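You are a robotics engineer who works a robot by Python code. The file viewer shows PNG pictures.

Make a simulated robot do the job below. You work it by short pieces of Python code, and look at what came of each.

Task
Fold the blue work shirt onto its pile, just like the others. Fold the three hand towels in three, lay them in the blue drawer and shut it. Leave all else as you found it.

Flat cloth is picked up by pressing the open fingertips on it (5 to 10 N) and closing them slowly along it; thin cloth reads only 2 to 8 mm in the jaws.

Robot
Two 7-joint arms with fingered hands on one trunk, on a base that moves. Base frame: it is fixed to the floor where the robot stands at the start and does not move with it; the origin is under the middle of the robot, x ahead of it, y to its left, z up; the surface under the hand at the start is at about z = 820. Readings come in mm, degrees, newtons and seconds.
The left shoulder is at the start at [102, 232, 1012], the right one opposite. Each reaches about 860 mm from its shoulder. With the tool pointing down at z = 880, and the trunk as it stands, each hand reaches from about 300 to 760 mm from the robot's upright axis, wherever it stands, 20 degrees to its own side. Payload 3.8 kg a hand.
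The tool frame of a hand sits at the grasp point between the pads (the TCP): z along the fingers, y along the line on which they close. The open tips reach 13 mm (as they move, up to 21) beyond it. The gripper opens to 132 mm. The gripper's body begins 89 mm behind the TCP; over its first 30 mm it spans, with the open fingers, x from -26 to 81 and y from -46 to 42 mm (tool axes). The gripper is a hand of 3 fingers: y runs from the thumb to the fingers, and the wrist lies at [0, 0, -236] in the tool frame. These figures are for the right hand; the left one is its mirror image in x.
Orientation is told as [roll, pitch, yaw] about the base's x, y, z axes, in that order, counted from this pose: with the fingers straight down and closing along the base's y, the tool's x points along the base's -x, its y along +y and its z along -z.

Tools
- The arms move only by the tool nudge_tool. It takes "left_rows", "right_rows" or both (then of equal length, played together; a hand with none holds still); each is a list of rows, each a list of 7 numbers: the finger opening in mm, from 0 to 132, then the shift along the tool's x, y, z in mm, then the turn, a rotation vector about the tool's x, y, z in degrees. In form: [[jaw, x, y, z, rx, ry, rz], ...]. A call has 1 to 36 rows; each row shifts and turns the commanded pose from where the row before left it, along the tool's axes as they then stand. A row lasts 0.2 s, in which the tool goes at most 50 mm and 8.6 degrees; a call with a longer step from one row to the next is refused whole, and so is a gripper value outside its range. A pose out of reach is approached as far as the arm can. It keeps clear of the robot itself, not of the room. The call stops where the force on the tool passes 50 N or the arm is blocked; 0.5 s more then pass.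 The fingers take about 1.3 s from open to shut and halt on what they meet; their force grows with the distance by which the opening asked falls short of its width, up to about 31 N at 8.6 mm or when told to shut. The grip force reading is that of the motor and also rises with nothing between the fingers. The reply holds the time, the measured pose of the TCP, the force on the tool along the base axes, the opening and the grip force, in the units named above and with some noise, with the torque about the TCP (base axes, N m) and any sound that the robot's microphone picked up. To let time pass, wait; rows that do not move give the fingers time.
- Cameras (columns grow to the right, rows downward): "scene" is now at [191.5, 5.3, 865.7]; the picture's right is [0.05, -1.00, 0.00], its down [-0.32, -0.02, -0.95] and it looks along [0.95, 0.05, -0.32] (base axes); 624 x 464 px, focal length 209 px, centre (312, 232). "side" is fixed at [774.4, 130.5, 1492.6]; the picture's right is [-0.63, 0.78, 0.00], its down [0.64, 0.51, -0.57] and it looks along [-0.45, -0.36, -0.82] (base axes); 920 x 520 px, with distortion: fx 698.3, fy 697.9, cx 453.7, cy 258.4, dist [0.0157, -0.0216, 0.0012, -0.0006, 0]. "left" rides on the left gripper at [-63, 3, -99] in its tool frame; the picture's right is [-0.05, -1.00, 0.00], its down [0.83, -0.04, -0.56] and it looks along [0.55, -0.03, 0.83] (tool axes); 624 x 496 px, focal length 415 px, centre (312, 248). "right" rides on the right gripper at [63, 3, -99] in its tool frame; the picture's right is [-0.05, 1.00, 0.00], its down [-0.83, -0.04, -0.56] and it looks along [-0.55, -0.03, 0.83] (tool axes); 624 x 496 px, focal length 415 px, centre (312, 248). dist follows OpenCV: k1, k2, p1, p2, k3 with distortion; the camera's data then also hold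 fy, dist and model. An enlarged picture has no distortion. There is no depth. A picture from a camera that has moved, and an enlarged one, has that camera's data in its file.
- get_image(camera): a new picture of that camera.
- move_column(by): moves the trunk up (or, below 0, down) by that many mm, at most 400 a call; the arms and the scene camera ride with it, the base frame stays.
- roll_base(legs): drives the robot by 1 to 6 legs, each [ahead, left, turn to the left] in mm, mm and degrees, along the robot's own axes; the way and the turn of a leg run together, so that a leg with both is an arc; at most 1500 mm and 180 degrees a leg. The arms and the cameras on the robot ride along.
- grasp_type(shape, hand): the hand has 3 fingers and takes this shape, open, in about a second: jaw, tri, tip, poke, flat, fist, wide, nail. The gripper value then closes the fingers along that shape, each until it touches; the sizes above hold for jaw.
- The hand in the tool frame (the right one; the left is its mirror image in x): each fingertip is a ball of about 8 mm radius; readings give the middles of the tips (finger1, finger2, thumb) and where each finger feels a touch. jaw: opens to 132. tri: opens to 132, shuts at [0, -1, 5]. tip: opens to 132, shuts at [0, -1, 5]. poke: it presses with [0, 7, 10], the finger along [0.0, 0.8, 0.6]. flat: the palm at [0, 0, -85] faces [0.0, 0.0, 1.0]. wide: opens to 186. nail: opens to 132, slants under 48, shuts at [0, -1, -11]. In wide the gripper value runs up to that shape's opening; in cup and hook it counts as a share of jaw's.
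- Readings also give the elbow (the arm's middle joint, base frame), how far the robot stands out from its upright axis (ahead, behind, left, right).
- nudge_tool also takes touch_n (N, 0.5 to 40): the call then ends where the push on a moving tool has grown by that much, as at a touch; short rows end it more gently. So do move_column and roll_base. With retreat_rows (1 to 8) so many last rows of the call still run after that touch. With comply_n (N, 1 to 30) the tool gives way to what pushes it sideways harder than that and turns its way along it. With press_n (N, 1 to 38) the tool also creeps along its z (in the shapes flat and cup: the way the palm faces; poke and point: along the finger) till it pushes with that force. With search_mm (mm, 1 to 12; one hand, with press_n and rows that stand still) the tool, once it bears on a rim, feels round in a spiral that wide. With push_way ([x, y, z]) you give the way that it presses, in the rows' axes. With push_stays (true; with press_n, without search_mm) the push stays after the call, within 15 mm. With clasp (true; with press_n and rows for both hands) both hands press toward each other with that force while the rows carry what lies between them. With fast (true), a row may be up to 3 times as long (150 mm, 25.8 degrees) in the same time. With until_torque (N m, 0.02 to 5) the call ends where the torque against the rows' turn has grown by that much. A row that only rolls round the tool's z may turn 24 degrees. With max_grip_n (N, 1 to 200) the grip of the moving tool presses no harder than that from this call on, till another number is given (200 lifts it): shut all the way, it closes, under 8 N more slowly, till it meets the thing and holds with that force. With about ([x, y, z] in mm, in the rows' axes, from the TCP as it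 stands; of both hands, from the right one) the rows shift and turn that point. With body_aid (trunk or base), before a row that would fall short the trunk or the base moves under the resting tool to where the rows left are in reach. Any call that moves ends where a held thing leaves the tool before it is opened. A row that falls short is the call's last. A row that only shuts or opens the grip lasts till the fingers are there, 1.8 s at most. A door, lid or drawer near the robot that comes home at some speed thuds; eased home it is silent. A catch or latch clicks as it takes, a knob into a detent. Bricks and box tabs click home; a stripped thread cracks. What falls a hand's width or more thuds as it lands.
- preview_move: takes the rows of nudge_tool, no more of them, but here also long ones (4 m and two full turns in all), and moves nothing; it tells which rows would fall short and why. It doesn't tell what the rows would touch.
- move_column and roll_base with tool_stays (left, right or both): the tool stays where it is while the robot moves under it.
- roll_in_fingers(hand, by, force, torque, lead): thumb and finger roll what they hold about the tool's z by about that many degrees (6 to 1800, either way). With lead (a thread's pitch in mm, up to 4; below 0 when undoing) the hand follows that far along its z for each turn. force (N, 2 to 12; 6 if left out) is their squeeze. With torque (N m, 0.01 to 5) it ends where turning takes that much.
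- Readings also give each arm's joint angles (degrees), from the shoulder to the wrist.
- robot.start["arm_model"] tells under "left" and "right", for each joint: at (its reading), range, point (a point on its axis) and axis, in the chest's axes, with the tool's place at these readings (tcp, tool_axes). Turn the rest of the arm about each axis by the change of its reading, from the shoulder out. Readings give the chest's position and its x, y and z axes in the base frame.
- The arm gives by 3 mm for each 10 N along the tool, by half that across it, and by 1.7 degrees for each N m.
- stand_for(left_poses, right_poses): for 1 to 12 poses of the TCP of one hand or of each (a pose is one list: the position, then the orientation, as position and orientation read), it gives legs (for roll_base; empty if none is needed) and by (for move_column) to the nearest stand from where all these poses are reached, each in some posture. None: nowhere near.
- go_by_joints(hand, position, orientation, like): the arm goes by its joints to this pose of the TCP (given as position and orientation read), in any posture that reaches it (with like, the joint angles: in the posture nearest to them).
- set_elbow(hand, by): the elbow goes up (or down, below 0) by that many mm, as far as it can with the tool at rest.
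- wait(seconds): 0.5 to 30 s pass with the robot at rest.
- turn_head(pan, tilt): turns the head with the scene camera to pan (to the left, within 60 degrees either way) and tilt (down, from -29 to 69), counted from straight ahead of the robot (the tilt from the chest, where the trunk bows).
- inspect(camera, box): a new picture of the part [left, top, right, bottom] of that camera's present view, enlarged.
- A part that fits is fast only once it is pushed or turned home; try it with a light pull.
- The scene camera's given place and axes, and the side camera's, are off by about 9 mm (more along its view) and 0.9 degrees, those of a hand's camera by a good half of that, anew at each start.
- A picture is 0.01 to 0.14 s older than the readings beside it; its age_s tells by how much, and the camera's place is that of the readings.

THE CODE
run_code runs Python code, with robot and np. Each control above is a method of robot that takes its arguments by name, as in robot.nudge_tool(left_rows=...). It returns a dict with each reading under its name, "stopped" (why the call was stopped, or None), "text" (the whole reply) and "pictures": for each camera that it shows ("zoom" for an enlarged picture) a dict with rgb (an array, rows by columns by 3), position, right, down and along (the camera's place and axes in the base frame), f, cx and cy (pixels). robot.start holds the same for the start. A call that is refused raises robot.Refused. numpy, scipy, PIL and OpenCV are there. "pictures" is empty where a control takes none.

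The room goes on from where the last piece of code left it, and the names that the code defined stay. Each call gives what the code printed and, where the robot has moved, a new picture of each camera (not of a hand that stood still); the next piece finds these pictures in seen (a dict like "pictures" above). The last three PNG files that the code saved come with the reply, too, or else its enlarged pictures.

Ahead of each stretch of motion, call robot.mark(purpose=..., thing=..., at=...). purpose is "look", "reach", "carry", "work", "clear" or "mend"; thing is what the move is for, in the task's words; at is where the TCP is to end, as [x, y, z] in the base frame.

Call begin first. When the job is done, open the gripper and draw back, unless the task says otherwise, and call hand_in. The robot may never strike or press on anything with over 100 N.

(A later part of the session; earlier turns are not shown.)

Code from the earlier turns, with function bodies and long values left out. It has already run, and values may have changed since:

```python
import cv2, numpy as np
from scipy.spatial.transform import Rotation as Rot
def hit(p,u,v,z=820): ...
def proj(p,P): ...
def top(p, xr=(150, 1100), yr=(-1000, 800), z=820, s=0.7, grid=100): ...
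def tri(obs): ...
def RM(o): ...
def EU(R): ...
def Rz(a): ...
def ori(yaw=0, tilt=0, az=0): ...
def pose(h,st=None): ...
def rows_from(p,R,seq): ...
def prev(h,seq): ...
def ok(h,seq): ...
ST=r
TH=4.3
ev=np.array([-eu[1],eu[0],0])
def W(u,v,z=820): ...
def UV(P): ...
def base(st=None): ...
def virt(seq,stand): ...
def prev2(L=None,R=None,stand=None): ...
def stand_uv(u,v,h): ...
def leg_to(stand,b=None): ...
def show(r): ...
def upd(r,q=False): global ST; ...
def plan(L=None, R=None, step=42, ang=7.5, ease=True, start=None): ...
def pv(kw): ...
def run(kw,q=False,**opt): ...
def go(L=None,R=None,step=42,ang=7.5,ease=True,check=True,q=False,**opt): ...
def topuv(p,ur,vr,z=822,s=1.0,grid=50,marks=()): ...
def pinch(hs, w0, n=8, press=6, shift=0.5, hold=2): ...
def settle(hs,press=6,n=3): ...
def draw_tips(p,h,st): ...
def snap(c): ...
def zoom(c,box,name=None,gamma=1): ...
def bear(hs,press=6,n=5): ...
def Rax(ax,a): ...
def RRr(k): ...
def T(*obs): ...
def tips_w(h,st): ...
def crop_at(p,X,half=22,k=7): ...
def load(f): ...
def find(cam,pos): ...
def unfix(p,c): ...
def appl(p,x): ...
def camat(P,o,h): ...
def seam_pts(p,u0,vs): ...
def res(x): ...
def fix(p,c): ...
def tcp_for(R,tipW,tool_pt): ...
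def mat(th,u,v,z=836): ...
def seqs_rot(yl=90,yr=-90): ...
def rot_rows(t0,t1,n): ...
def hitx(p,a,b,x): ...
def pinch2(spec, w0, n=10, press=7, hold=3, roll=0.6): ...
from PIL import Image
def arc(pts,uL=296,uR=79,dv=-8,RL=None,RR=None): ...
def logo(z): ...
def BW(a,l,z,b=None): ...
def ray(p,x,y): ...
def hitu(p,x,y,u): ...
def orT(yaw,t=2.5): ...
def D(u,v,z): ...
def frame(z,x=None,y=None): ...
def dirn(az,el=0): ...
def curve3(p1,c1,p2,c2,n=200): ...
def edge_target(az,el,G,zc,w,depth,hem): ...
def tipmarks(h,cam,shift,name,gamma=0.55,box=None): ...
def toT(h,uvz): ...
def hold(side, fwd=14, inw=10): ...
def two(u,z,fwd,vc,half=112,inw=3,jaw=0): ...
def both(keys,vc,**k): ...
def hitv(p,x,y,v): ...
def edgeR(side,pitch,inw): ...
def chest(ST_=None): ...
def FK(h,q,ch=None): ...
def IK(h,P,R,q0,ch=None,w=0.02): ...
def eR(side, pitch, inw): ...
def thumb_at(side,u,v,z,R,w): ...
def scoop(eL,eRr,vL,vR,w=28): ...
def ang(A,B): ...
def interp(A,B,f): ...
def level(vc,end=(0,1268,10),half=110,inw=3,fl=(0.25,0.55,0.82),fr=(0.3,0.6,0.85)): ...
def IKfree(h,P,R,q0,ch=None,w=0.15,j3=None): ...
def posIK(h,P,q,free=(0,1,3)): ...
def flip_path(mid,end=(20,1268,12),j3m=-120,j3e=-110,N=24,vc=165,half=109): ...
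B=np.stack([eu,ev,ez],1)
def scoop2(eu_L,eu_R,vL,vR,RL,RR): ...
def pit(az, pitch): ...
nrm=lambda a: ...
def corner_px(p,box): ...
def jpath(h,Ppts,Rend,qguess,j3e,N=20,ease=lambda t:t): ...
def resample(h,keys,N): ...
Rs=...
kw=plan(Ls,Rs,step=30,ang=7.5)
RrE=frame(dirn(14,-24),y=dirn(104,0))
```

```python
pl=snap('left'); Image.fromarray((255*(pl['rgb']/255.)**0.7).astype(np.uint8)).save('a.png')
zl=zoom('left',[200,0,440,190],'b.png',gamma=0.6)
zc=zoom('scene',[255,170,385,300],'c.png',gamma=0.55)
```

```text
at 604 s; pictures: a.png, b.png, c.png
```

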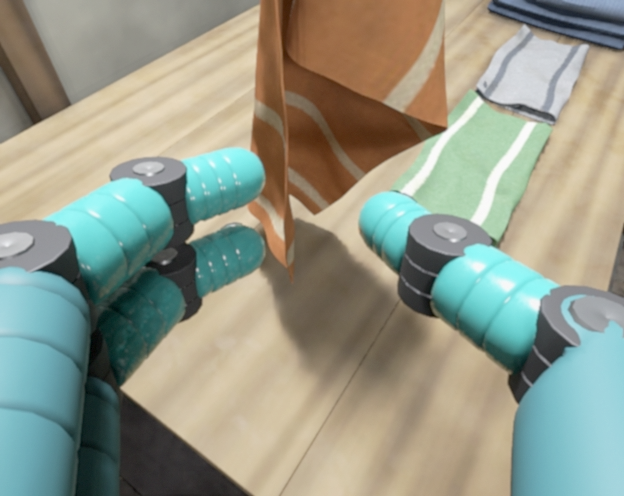

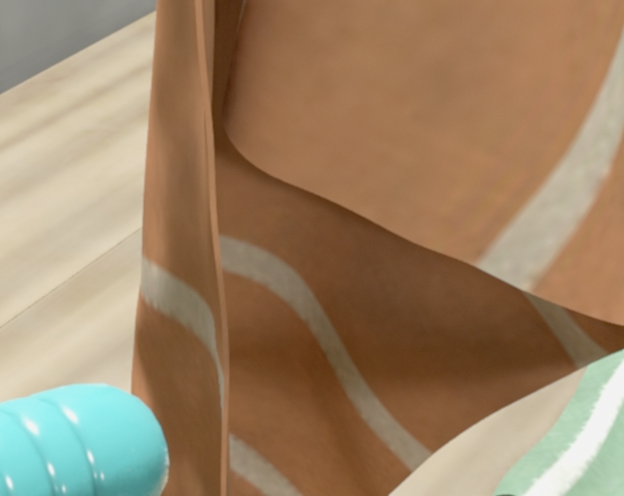

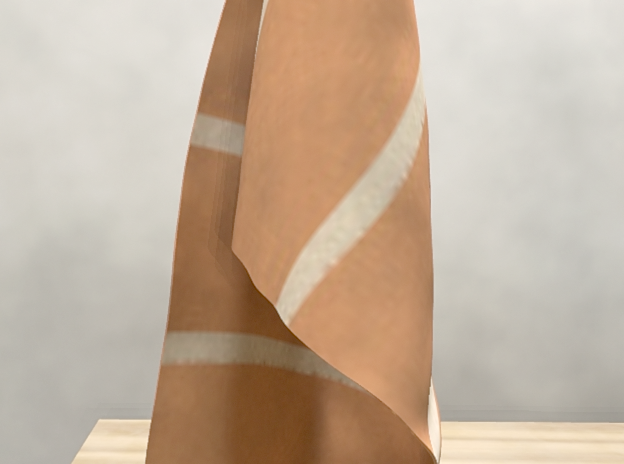

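```python
qa=np.array(ST['right_joint angles'],float); Pr,Rr0=pose('right')
F=frame(dirn(5,-32),x=dirn(95,0)); PF=W(265,440,1290)
for j3 in (-50,-70,-90,-110):
    qe,e=IKfree('right',PF,F,np.array([110,50,j3,100,70,-55,70.]),j3=j3)
    path=np.array([UV(FK('right',qa+(qe-qa)*t)[0]) for t in np.linspace(0,1,7)])
    print(j3,qe,e); print(path.round().astype(int).tolist())
    print([ (B.T@FK('right',qa+(qe-qa)*t)[1][:,2]).round(1).tolist() for t in np.linspace(0,1,7)])
```

```text
-50 [105.  43. -50. 106.  54. -99.  70.] 0.0
[[274, 438, 1292], [166, 574, 1282], [66, 632, 1379], [78, 615, 1504], [188, 562, 1537], [283, 504, 1437], [264, 440, 1286]]
[[0.9, 0.2, -0.4], [0.4, 0.8, -0.5], [0.0, 1.0, -0.1], [0.1, 0.9, 0.4], [0.5, 0.6, 0.6], [0.9, 0.4, 0.1], [0.8, 0.1, -0.5]]
-70 [120.  51. -70. 106.  65. -85.  79.] 0.0
[[274, 438, 1292], [170, 562, 1267], [73, 628, 1340], [76, 636, 1453], [176, 599, 1498], [272, 529, 1425], [265, 437, 1294]]
[[0.9, 0.2, -0.4], [0.4, 0.7, -0.5], [0.0, 1.0, -0.2], [0.0, 1.0, 0.2], [0.5, 0.8, 0.4], [0.9, 0.5, 0.0], [0.8, 0.1, -0.5]]
-90 [135.  53. -90. 106.  72. -72.  84.] 0.0
[[274, 438, 1292], [171, 555, 1252], [74, 625, 1300], [70, 652, 1396], [161, 632, 1447], [260, 554, 1401], [266, 438, 1296]]
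[[0.9, 0.2, -0.4], [0.5, 0.7, -0.6], [0.0, 0.9, -0.4], [0.0, 1.0, -0.0], [0.4, 0.9, 0.2], [0.8, 0.6, -0.0], [0.9, 0.1, -0.5]]
-110 [ 150.   51. -110.  106.   80.  -58.   88.] 0.0
[[274, 438, 1292], [169, 550, 1235], [69, 620, 1258], [58, 661, 1334], [144, 655, 1384], [247, 573, 1364], [265, 436, 1295]]
[[0.9, 0.2, -0.4], [0.5, 0.6, -0.7], [0.0, 0.8, -0.6], [-0.0, 1.0, -0.2], [0.4, 0.9, -0.0], [0.8, 0.6, -0.2], [0.8, 0.1, -0.5]]
at 604 s; pictures: none, as the robot has not moved
```

```python
res=[]
for um,zm in [(330,1285),(380,1280)]:
  for j3 in (-80,-105,-125):
    Rs,Q=jpath('right',[W(um,445,zm),PF],F,[130,50,j3,100,75,-60,80.],j3)
    kw=plan(None,Rs,step=30,ang=7.8); t=pv(kw)
    zs_=np.array([B.T@b[1][:,2] for b in Rs]); azm=np.degrees(np.arctan2(zs_[:,1],zs_[:,0])).max(); elm=np.degrees(np.arcsin(zs_[:,2])).max()
    print(um,j3,len(kw['right_rows']),round(azm),round(elm),t[:90]); res.append((um,j3,kw,t))
```

```text
330 -80 22 60 6 every row is in reach
330 -105 21 60 -2 right hand would fall short: row 19 (row 19: joint 1, 3 at its end (1 is at the shoulder);
330 -125 21 61 -8 every row is in reach
380 -80 22 56 7 every row is in reach
380 -105 21 57 -2 every row is in reach
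380 -125 20 57 -8 every row is in reach
at 604 s; pictures: scene, side
```

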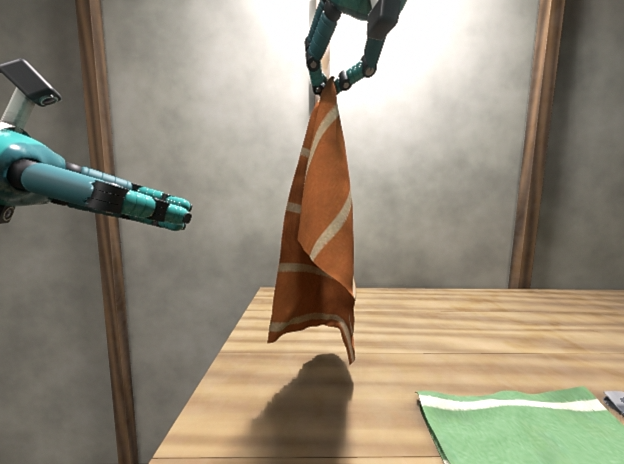

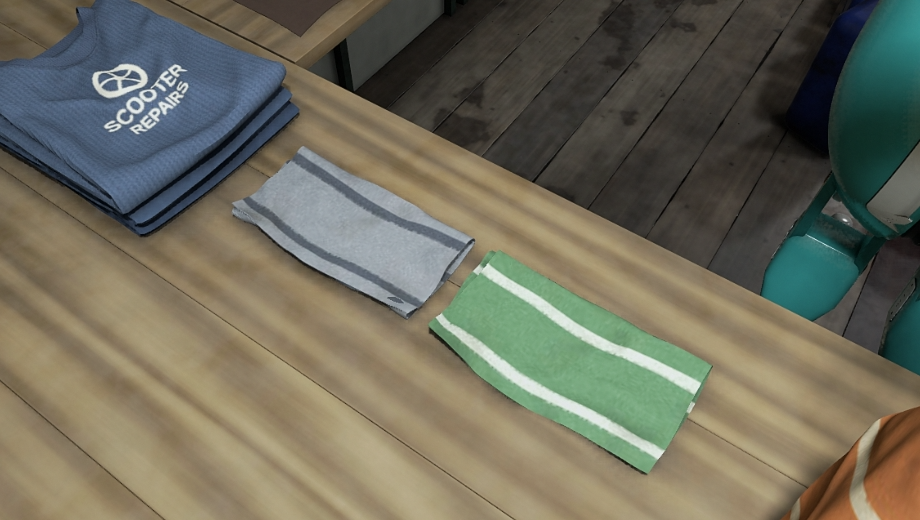

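```python
robot.mark(purpose="work",thing="orange hand towel",at=PF.tolist())
r=run(res[0][2])
r=upd(robot.wait(seconds=2),q=True)
print(ST['right_joint angles'],ST['right_fingertips'])
zc=zoom('scene',[240,60,400,290],'a.png',gamma=0.6)
pl=snap('left'); Image.fromarray((255*(pl['rgb']/255.)**0.7).astype(np.uint8)).save('b.png')
```

```text
left uv [ 175.4  612.  1109.3] xyz [397.0, 452.4, 1109.3] o [-0.5, -71.7, -53.0] F [-0.2, 1.1, 1.2] open 25.6 g 0.1
right uv [ 263.9  440.5 1290.2] xyz [498.1, 288.0, 1290.2] o [58.3, 0.0, -81.2] F [-0.2, -0.2, -0.4] open 0.8 g 11.8
t 610.1 base [-35.8, 281.8, 3.9] stopped None ["right joints allow a turn about the tool's z of: [80.0, -260.0]"]
[153.2, 48.5, -116.5, 106.4, 81.0, -52.6, 90.4] [[11.3, 6.3, 4.0], [-10.8, 6.4, 3.6], [-0.2, -3.4, 2.3]]
at 612 s; pictures: scene, right, side, a.png, b.png
```

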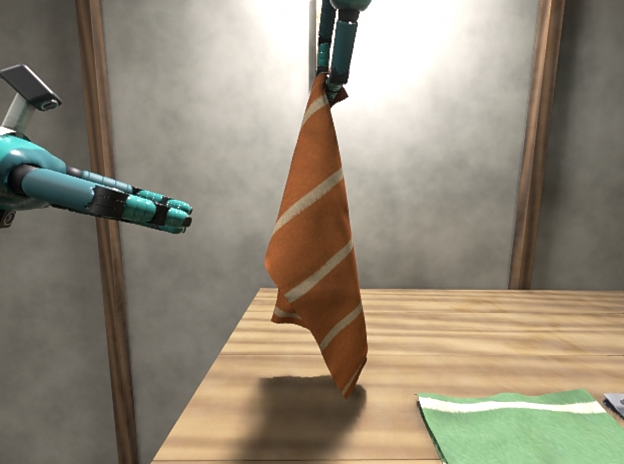

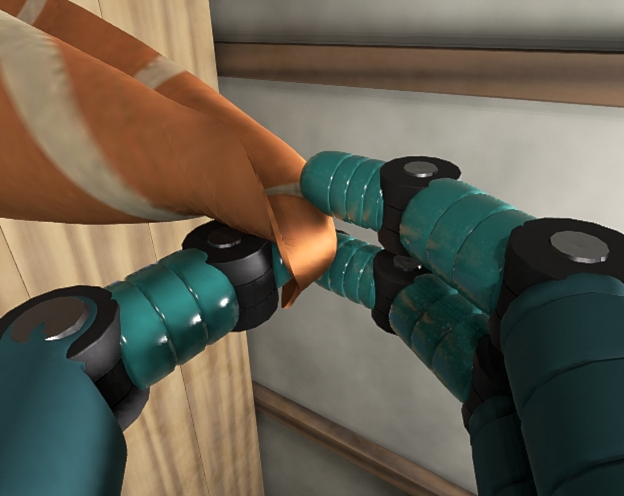

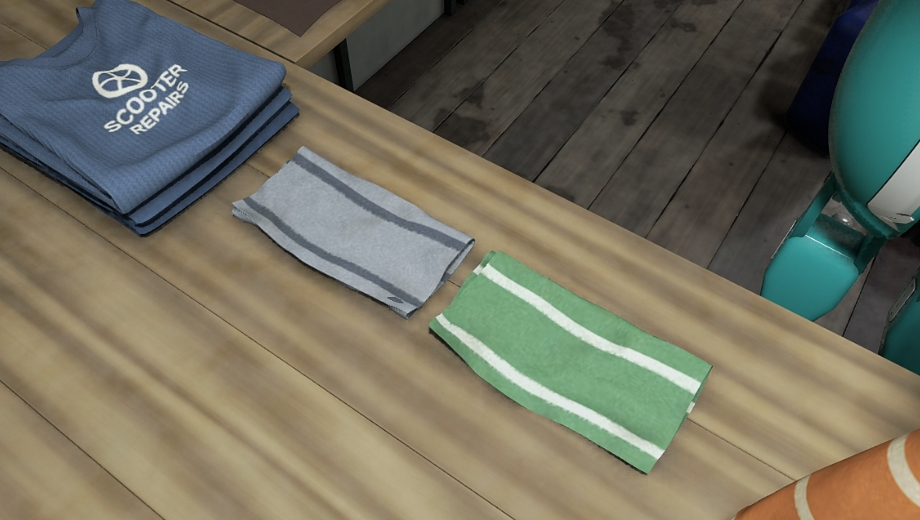

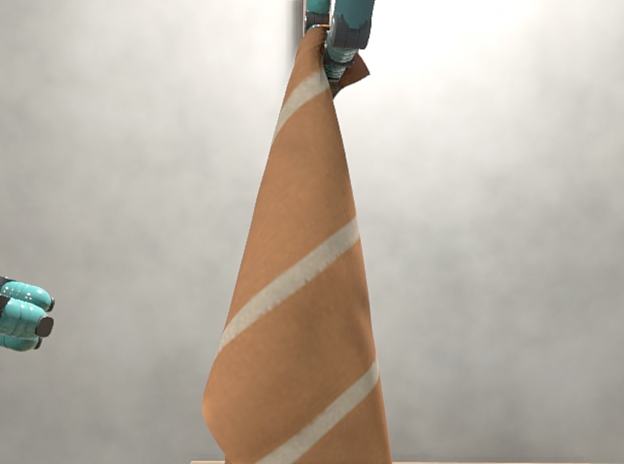

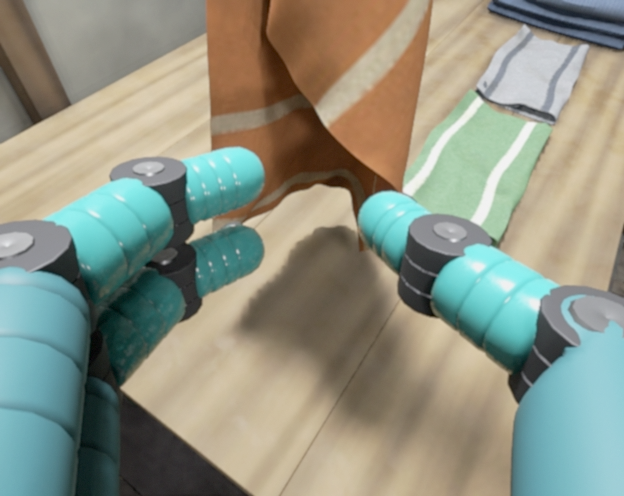

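```python
pl=snap('left'); pc=snap('scene')
zl=zoom('left',[190,0,450,260],'a.png',gamma=0.65); zc=zoom('scene',[245,200,385,410],'b.png',gamma=0.6)
print(zl['f'],zc['f'])
```

```text
791.9 462.0
at 616 s; pictures: a.png, b.png
```

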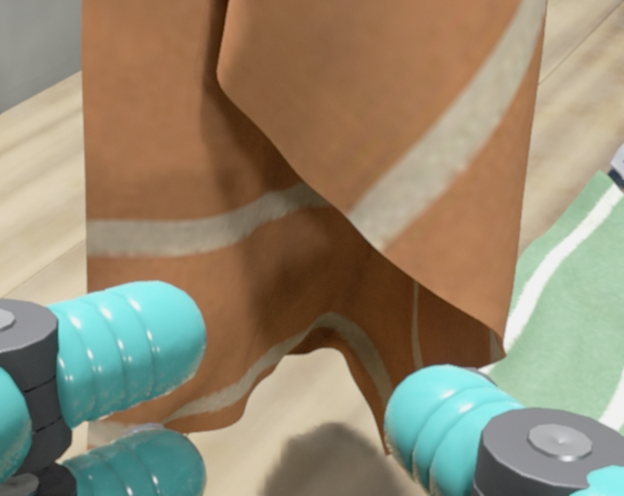

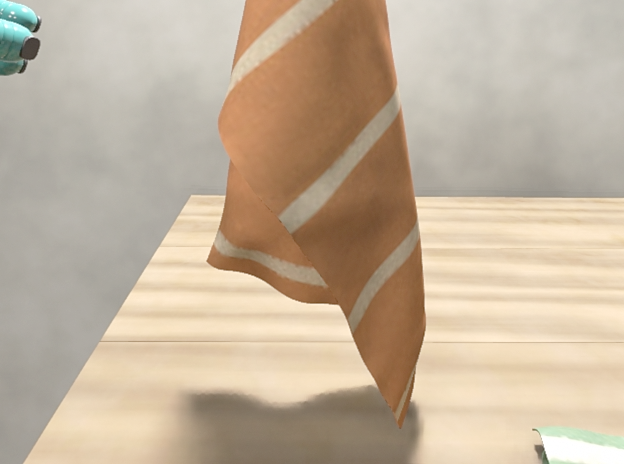

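```python
edgeC=[(232,70),(222,105),(218,130),(228,155),(255,190),(280,220),(292,234),(325,280),(345,320),(355,338),(380,390),(401,428)]
print('near wall edge',curve3(zl,[(218,80),(240,112),(280,158),(320,192),(348,216),(380,252),(440,298),(492,326)],zc,edgeC))
print('stripe end',T((zl,364,233),(zc,286,226)))
print('far wall edge s',T((zl,86,235),(zc,228,165)),'Bp',T((zl,88,447),(zc,207,261)))
print('B',T((zl,388,455),(zc,401,428)))
```

```text
near wall edge [[ 261.4  513.6 1090.8    5.8]
 [ 254.   513.8 1088.6    2.5]
 [ 240.7  514.3 1083.7    0.2]
 [ 228.   514.4 1078.2    0.3]
 [ 219.1  514.4 1075.3    0.3]
 [ 208.4  514.8 1068.9    0.2]
 [ 189.8  513.5 1061.4    0.1]
 [ 175.7  508.1 1055.3    0.1]]
stripe end (array([ 230.8,  468.4, 1009.5]), array([24.1, 24.1]))
far wall edge s (array([ 313.3,  522. , 1014.8]), array([15.4, 15.4])) Bp (array([312.6, 542.7, 927.4]), array([11.2, 11.2]))
B (array([233.3, 398.7, 841.6]), array([5.9, 5.9]))
at 616 s; pictures: none, as the robot has not moved
```

```python
pl=snap('left'); pc=snap('scene')
zl=zoom('left',[330,60,470,250],'a.png',gamma=0.6); zc=zoom('scene',[245,220,355,360],'b.png',gamma=0.6)
```

```text
at 616 s; pictures: a.png, b.png
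```

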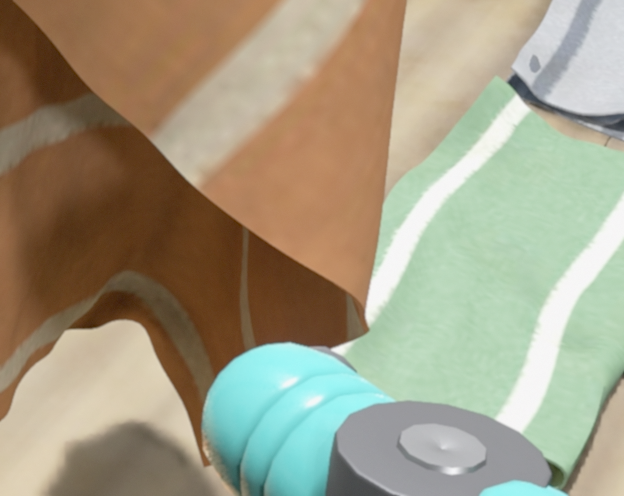

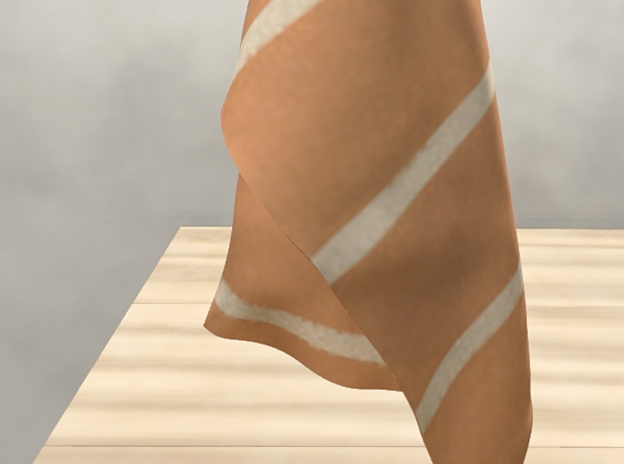

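```python
S3,e=T((zl,357,336),(zc,321,272)); print(S3,e)
edgeC=[(237,70),(224,100),(222,130),(240,172),(275,218),(311,260),(331,285),(380,355),(403,392),(422,432)]
print(curve3(zl,[(155,148),(196,187),(260,238),(320,272),(355,297),(368,325)],zc,edgeC))
print(curve3(zc,[(240,172),(275,218),(311,260),(331,285)],zl,[(260,238),(320,272),(355,297),(368,325),(357,336),(335,347),(300,370)]))
```

```text
[ 177.1  476.  1013.2] [2.6 2.6]
[[ 218.6  514.  1072.9    0.1]
 [ 208.5  514.8 1069.1    0.1]
 [ 194.1  513.8 1063.1    0.2]
 [ 181.7  510.5 1058.5    0.1]
 [ 174.6  506.2 1052.6    0.1]
 [ 172.1  497.3 1039.5    0. ]]
[[ 173.4  504.5 1049.2    0. ]
 [ 174.2  493.  1032.3    0. ]
 [ 181.9  481.2 1013.3    0. ]
 [ 186.6  474.3 1001.4    0. ]]
at 616 s; pictures: none, as the robot has not moved
```

```python
n_=nrm(D(0.87,0.45,-0.2)); zz=dirn(-60,17); zz=nrm(zz-n_*(zz@n_)); Rl=frame(zz,y=n_)
G=W(182,479,1035)-5*zz; pre=G-50*zz; print(UV(G),UV(pre),B.T@Rl[:,0])
robot.mark(purpose="reach",thing="orange hand towel, side edge",at=G.tolist())
r=go(L=[(W(148,575,1035),interp(pose('left')[1],Rl,0.65),26),(pre,Rl,26)],step=26)
p=tipmarks('left','left',50*zz,'a.png',box=[160,20,480,280])
zc=zoom('scene',[215,220,355,360],'b.png',gamma=0.6); print(ST['left_joint angles'])
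```

```text
[ 179.5  483.1 1033.6] [ 155.   524.2 1019.1] [-0.03408372 -0.35013919 -0.93607737]
left uv [ 155.3  525.6 1018.5] xyz [383.5, 364.8, 1018.5] o [-146.1, -69.6, 89.3] F [0.3, 0.1, 0.0] open 25.6 g 0.0
right uv [ 264.2  440.8 1290.7] xyz [498.4, 288.4, 1290.7] o [58.3, 0.0, -81.1] F [-1.3, 0.0, -1.3] open 0.8 g 12.0
t 617.6 base [-35.8, 281.8, 3.9] stopped None ["left joints allow a turn about the tool's z of: [20.0, -360.0]"]
[8.2, 25.6, -15.6, 115.4, -60.2, 30.1, -162.7]
at 618 s; pictures: scene, left, side, x.png, a.png, b.png
```

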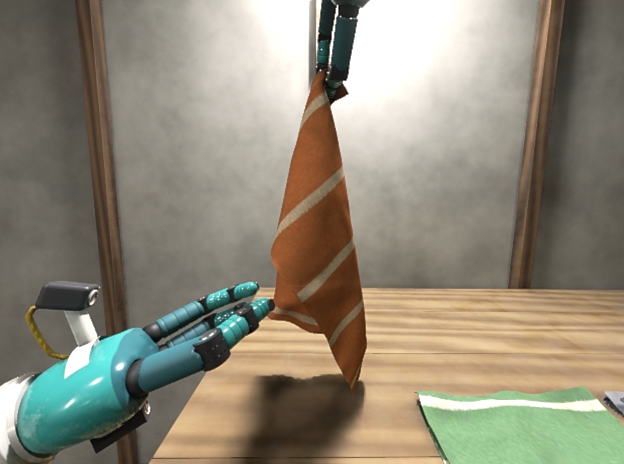

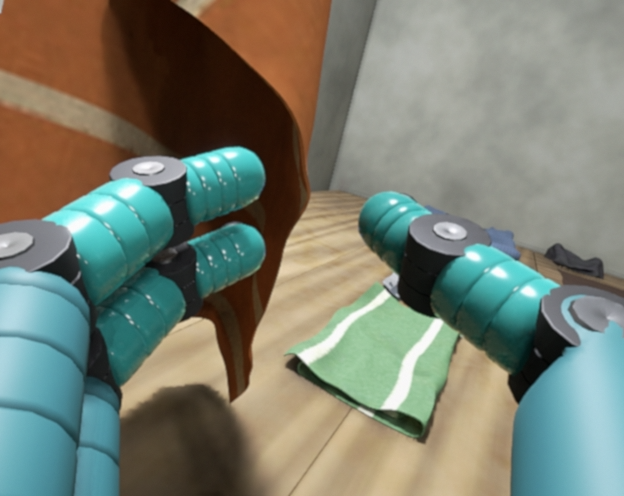

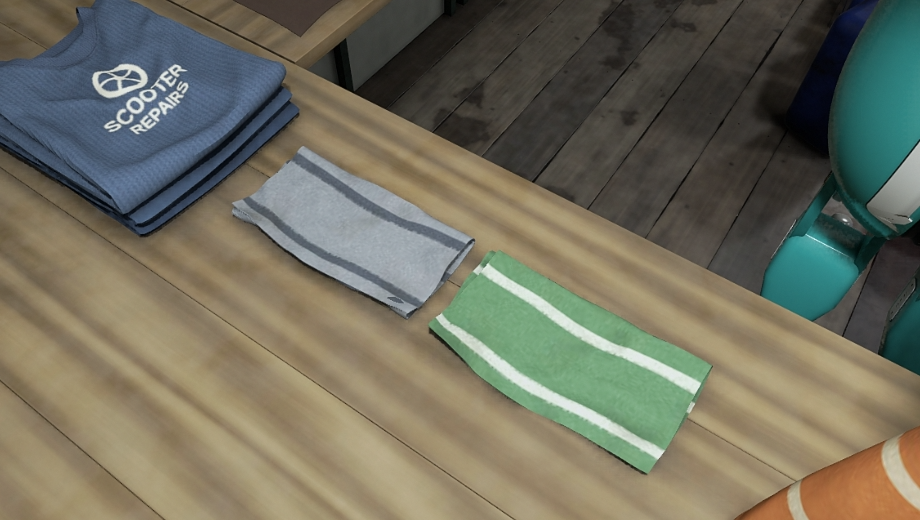

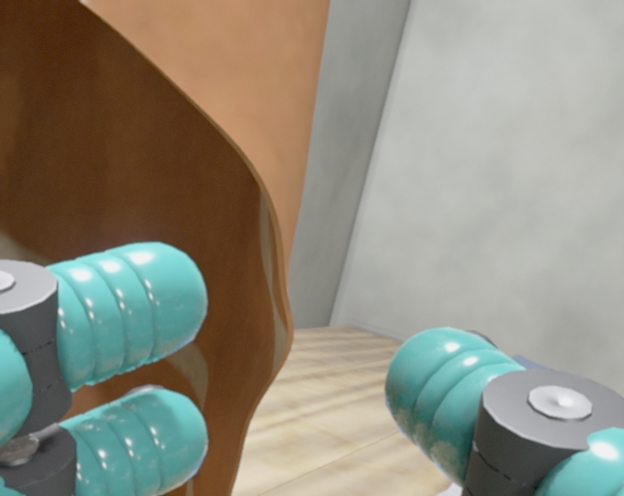

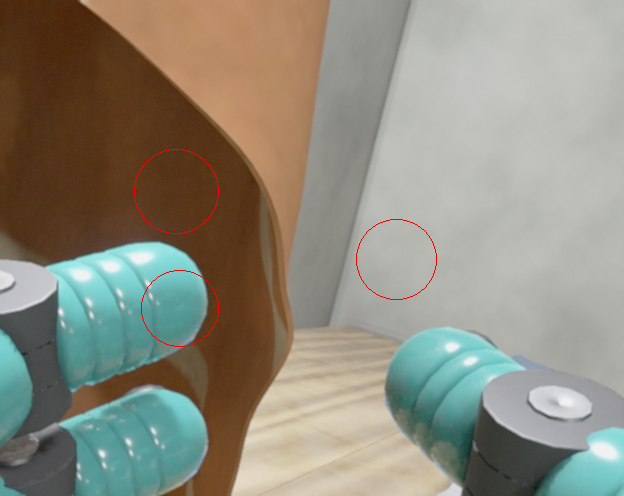

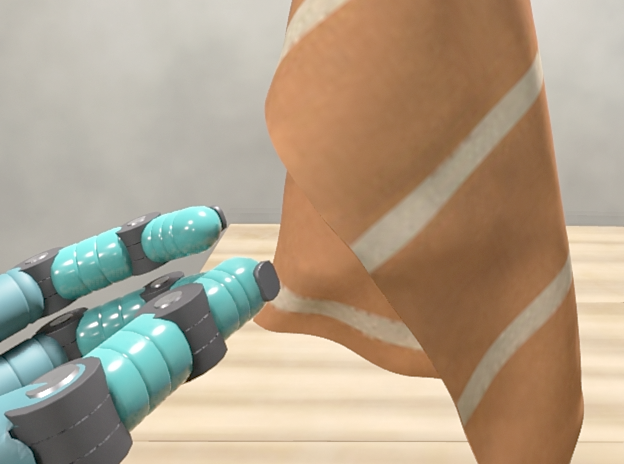

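```python
c=curve3(p,[(225,140),(258,180),(275,220),(284,270),(292,330)],zc,[(268,125),(287,172),(320,213),(350,247),(370,272),(415,335),(442,378),(462,425)])
for X_ in c: print(X_,(Rl.T@(W(*X_[:3])-G)).round(1))
```

```text
[ 182.4  510.  1051.5    0.2] [-26.3  11.  -15.5]
[ 176.8  506.6 1046.6    0.1] [-20.3   5.6 -16.9]
[ 174.4  502.1 1041.     0.1] [-13.4   2.6 -16. ]
[ 173.7  496.  1033.     0. ] [ -3.8   0.8 -13.6]
[ 173.6  486.8 1021.6    0.1] [10.1 -1.1 -9.4]
at 618 s; pictures: none, as the robot has not moved
```

```python
r=go(L=[(G+4*zz,Rl,26)],step=20,q=True)
r=run({'left_rows':[[18,0,0,0,0,0,0],[10,0,0,0,0,0,0],[3,0,0,0,0,0,0]]+[[0]*7]*5},max_grip_n=12)
print(ST['left_fingertips'],ST['left_joint angles'])
zc=zoom('scene',[215,220,355,360],'b.png',gamma=0.6)
```

```text
left uv [ 180.4  478.7 1034.9] xyz [412.0, 319.9, 1034.9] o [-145.2, -69.5, 88.7] F [-1.4, -0.1, -0.2] open 0.1 g 11.8
right uv [ 265.   439.1 1291. ] xyz [499.3, 286.7, 1291.0] o [58.3, 0.0, -81.1] F [0.6, -0.4, -0.2] open 0.8 g 12.5
t 623.7 base [-35.8, 281.8, 3.9] stopped None ["left joints allow a turn about the tool's z of: [20.0, -360.0]"]
[[-12.3, 5.5, 3.8], [11.7, 4.4, 5.3], [0.0, -7.0, 2.4]] [15.7, 22.5, -20.5, 113.3, -70.1, 24.2, -154.0]
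at 624 s; pictures: scene, left, side, b.png
```

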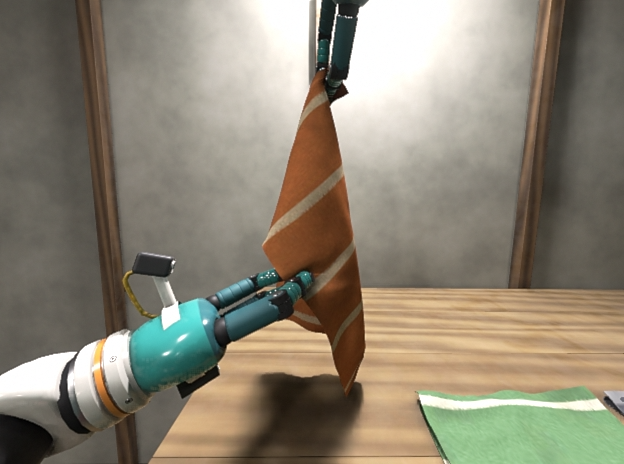

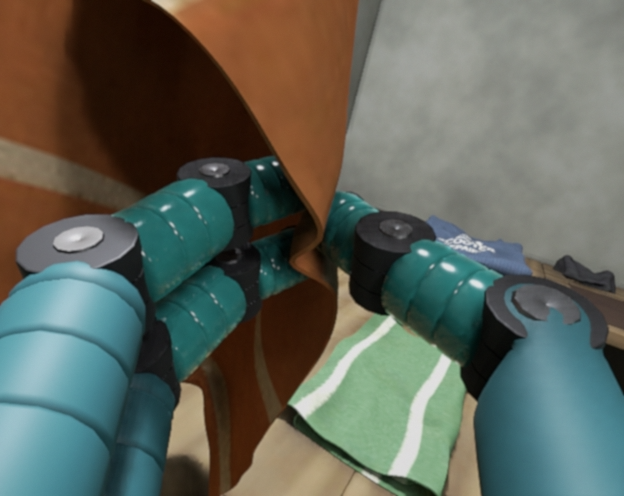

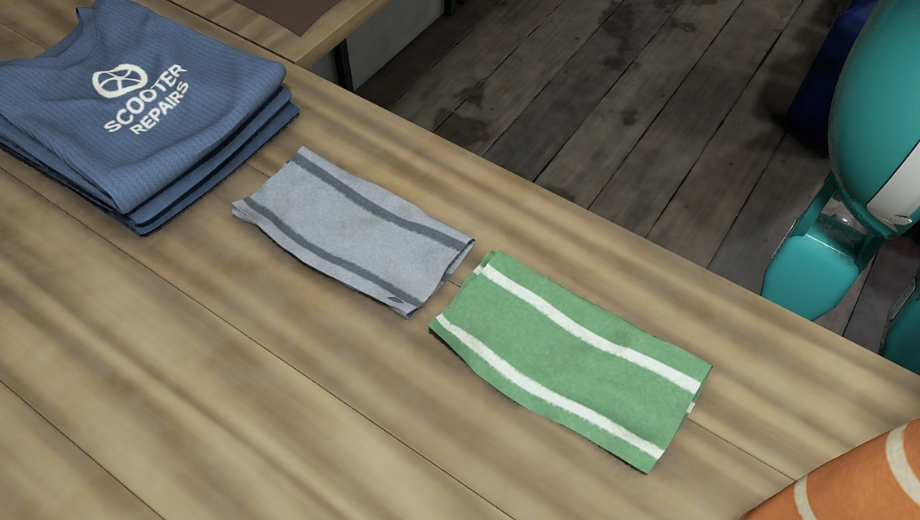

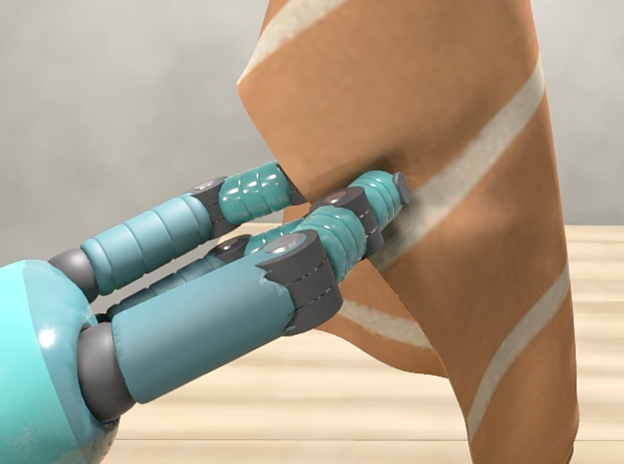

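```python
Pl,Rl0=pose('left'); Pr,Rr0=pose('right')
RlS=frame(dirn(-68,-32),y=D(0.93,0.2,0.3)); RrS=hold(-1,16,-8)
print(B.T@RlS)
Lk=[(W(160,540,1050),interp(Rl0,RlS,0.45),0),(W(118,584,1106),RlS,0)]
Rk=[(W(195,398,1283),interp(Rr0,RrS,0.5),0),(W(118,358,1264),RrS,0)]
print([round(np.linalg.norm(a[0]-b[0])) for a,b in zip(Lk,Rk)])
robot.mark(purpose="work",thing="orange hand towel",at=Rk[-1][0].tolist())
r=go(Lk,Rk,step=22,ang=6)
print(ST['left_joint angles'],ST['right_joint angles'])
```

```text
[[ 0.13026592  0.93920573  0.31768441]
 [ 0.58976384  0.18416413 -0.7862965 ]
 [-0.79700026  0.28978642 -0.52991926]]
[275, 276]
left uv [ 118.6  585.6 1106.1] xyz [342.4, 421.8, 1106.1] o [28.5, -53.0, -98.0] F [-0.2, 0.0, -0.2] open 0.1 g 12.2
right uv [ 116.7  359.3 1263.3] xyz [357.4, 196.0, 1263.3] o [16.2, -7.4, -87.4] F [0.0, -0.1, -0.1] open 0.8 g 12.1
t 626.3 base [-35.7, 281.8, 3.9] stopped None ["left joints allow a turn about the tool's z of: [50.0, -300.0]", "right joints allow a turn about the tool's z of: [120.0, -250.0]"]
[40.5, 75.0, -17.1, 131.9, -79.4, 50.6, -118.5] [151.3, 57.2, -104.1, 101.6, 124.9, -88.4, 65.4]
at 626 s; pictures: scene, right, left, side
```

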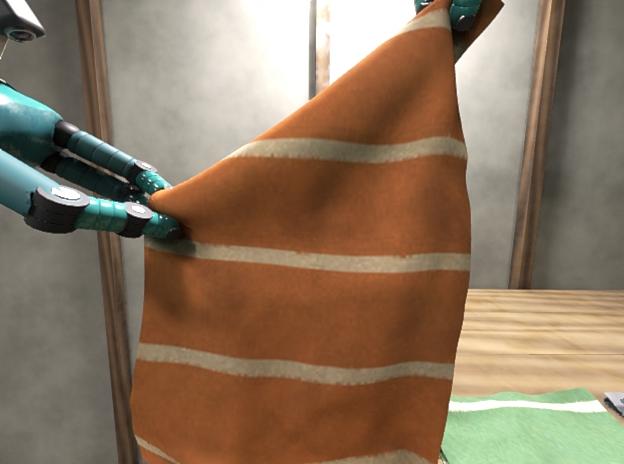

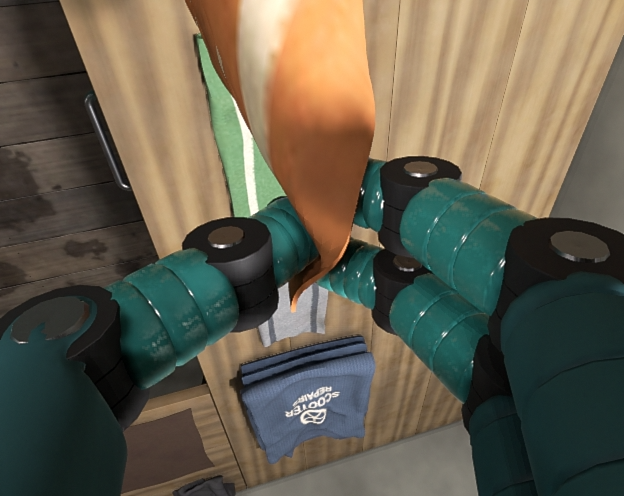

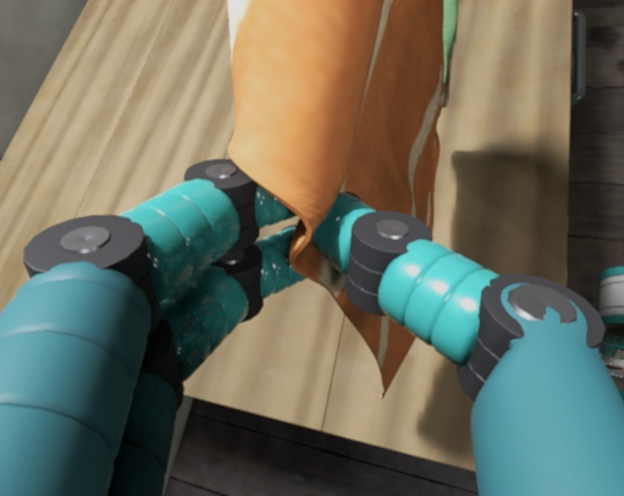

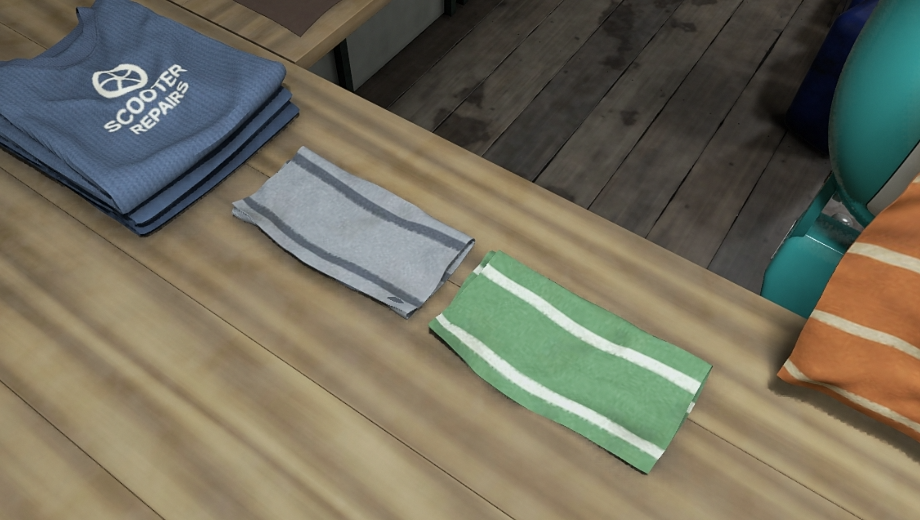

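```python
robot.mark(purpose="carry",thing="orange hand towel",at=W(-12,358,1264).tolist())
r=upd(robot.roll_base(legs=[leg_to(stand_uv(-400,472,TH))]))
r=upd(robot.turn_head(pan=0,tilt=32),q=True)
```

```text
left uv [ -11.8  586.  1104.3] xyz [212.3, 412.5, 1104.3] o [28.3, -53.0, -97.5] F [-0.3, 0.0, -0.6] open 0.1 g 11.5
right uv [ -12.   359.6 1263.3] xyz [229.1, 186.7, 1263.3] o [16.1, -7.4, -87.1] F [0.2, 1.1, 0.3] open 0.8 g 12.6
t 628.2 base [-168.6, 269.8, 4.3] stopped None []
at 630 s; pictures: scene, right, left, side
```

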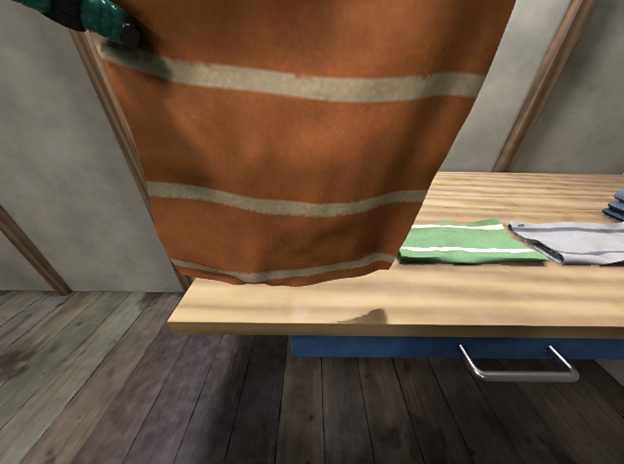

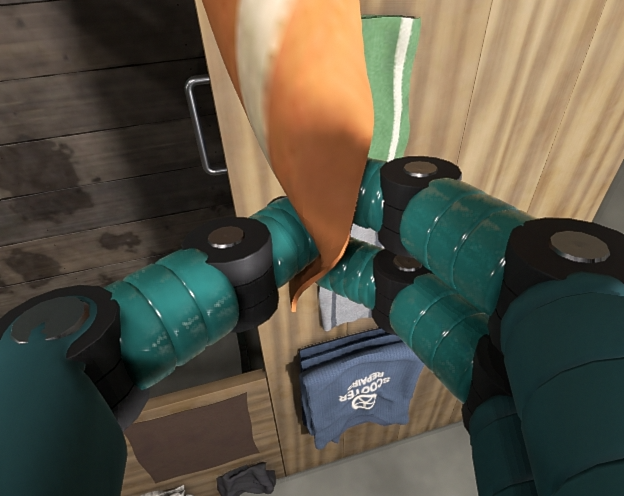

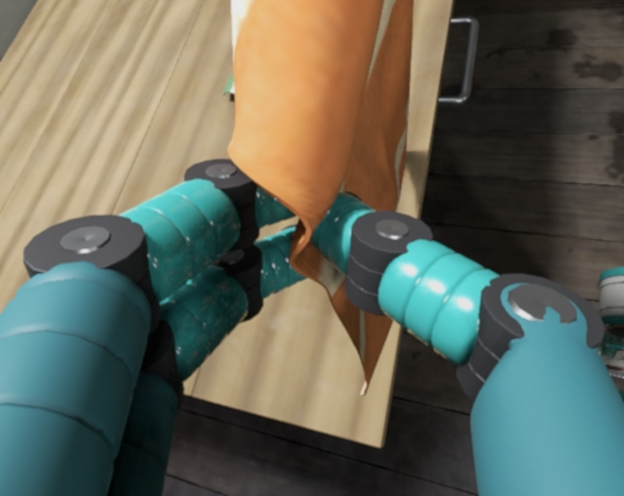

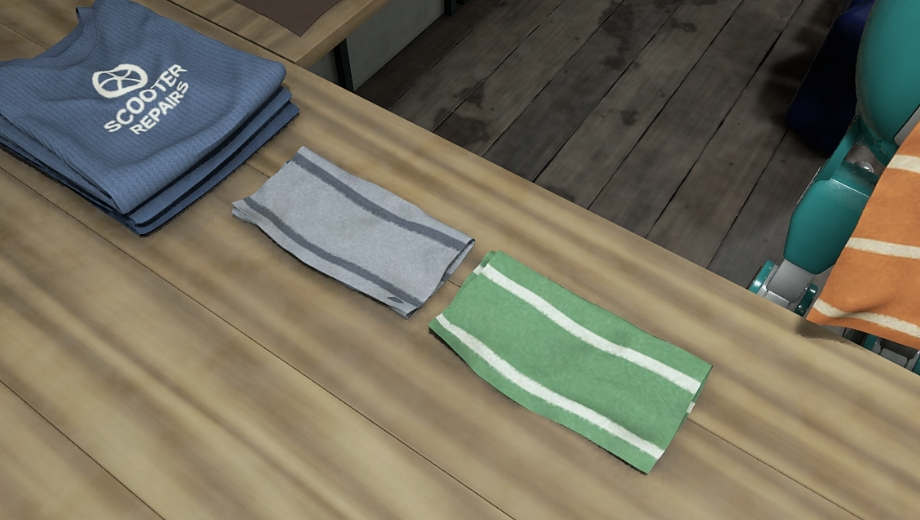

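```python
ps=snap('side'); pc=snap('scene'); pl=snap('left')
zc=zoom('scene',[140,180,440,340],'a.png',gamma=0.6)
print('right corner',T((ps,807,319),(pc,388,268)))
print('left corner',T((pl,364,394),(pc,177,274)))
print('mid',[hitu(pc,290,286,u).round() for u in (-50,-35,-20)])
```

```text
right corner (array([ 28. , 363.1, 872.7]), array([1., 1.]))
left corner (array([ -7.8, 620.3, 903.5]), array([3.9, 3.9]))
mid [array([-50., 488., 923.]), array([-35., 490., 907.]), array([-20., 492., 891.])]
at 633 s; pictures: a.png
```

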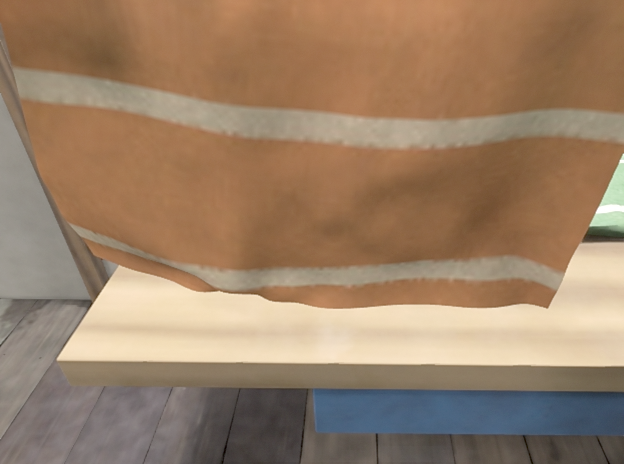

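```python
KR=[(-48,1256,14),(-74,1218,10),(-68,1180,8),(10,1178,10),(81,1153,14),(120,1115,17),(157,1070,20)]
KL=[(-48,1085),(-70,1040),(-60,999),(5,997),(59,974),(93,935),(125,894)]
vLs=[578,571,570,570,570,570,570]
Rk=[(W(u,360,z),hold(-1,f,-8),0) for u,z,f in KR]
Lk=[(W(u,v,z),Rot.from_rotvec(-ev*np.radians(a)).as_matrix()@RlS,0) for (u,z),v,a in zip(KL,vLs,(0,-2,-3,-2,2,6,10))]
print([round(np.linalg.norm(a[0]-b[0])) for a,b in zip(Lk,Rk)])
robot.mark(purpose="work",thing="orange hand towel",at=Rk[-1][0].tolist())
r=go(Lk,Rk,step=20)
zc=zoom('scene',[150,230,450,380],'a.png',gamma=0.7)
```

```text
[277, 276, 277, 277, 277, 278, 276]
left uv [124.6 568.8 893.7] xyz [349.6, 405.5, 893.7] o [44.0, -49.5, -110.2] F [-0.3, 0.1, 0.4] open 0.1 g 11.7
right uv [ 158.5  358.8 1070.1] xyz [399.1, 198.7, 1070.1] o [20.5, -6.9, -88.4] F [-0.4, -0.5, -0.4] open 0.8 g 12.2
t 638.9 base [-168.8, 269.8, 4.3] stopped None ["left joints allow a turn about the tool's z of: [10.0, -360.0]", "right joints allow a turn about the tool's z of: [110.0, -230.0]"]
at 639 s; pictures: scene, right, left, side, a.png
```

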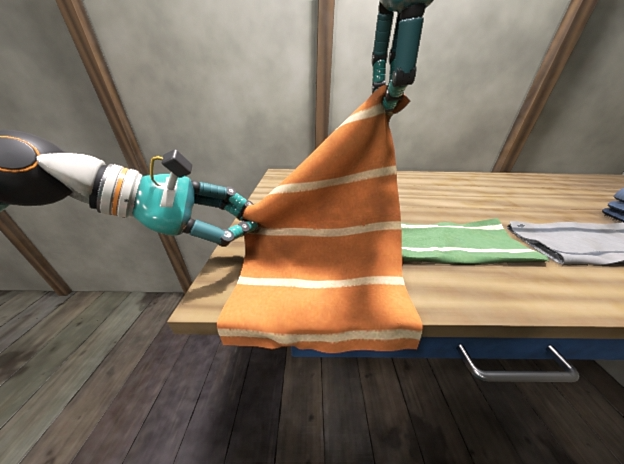

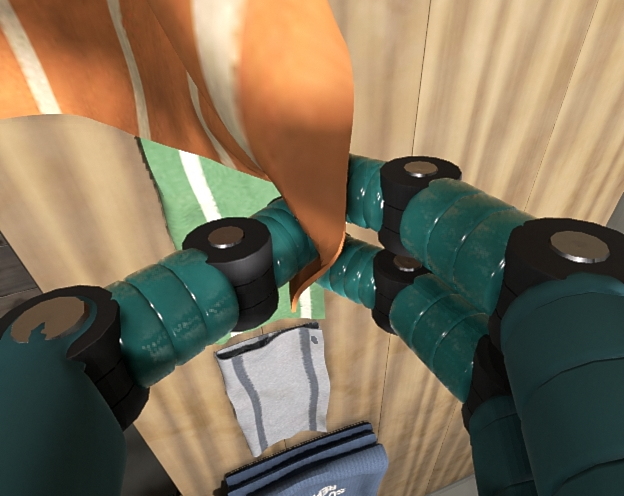

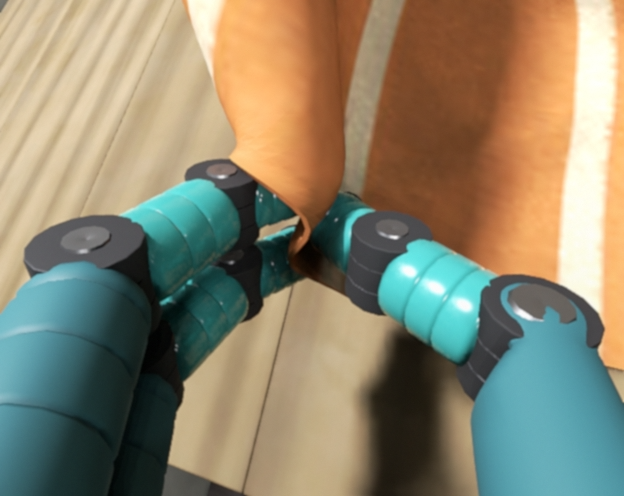

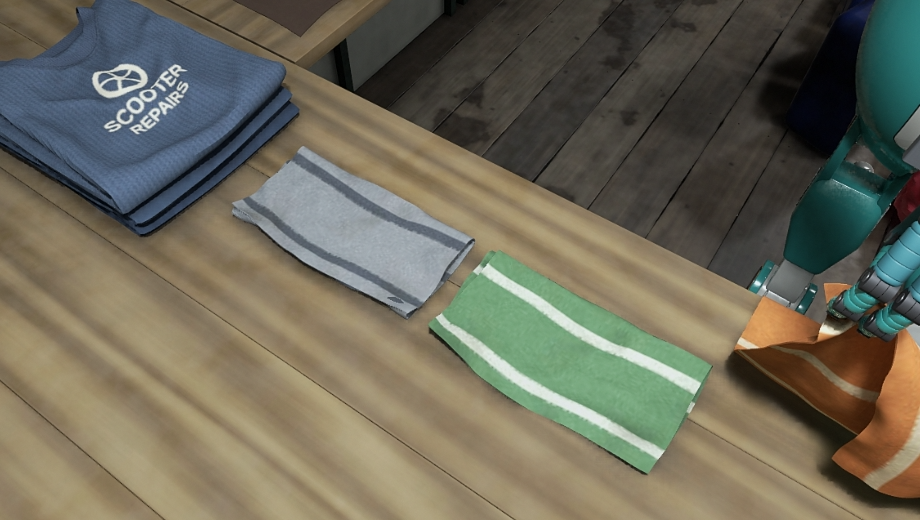

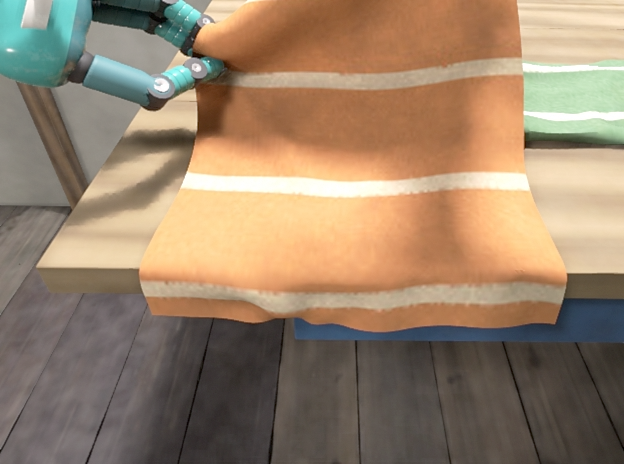

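```python
Rk=[(W(205,360,1005),hold(-1,27,-8),0),(W(268,360,932),hold(-1,37,-6),0),(W(320,360,880),hold(-1,45,-4),0)]
Rl1=pose('left')[1]
Lk=[(W(133,570,878),Rl1,0),(W(141,570,866),Rl1,0),(W(151,570,861),Rl1,0)]
print([round(np.linalg.norm(a[0]-b[0])) for a,b in zip(Lk,Rk)])
r=go(Lk,Rk,step=20)
zc=zoom('scene',[150,230,450,380],'a.png',gamma=0.7)
```

```text
[256, 254, 270]
left uv [151.  570.9 862.2] xyz [375.8, 409.6, 862.2] o [44.1, -49.3, -110.1] F [0.1, -1.0, -0.2] open 0.1 g 12.3
right uv [317.9 361.1 877. ] xyz [557.9, 212.9, 877.0] o [44.9, -2.1, -87.7] F [-1.0, -0.2, -0.4] open 0.8 g 12.2
t 644.0 base [-168.8, 269.8, 4.3] stopped None ["left joints allow a turn about the tool's z of: [0.0, -360.0]", "right joints allow a turn about the tool's z of: [180.0, -270.0]"]
at 644 s; pictures: scene, right, left, side, a.png
```

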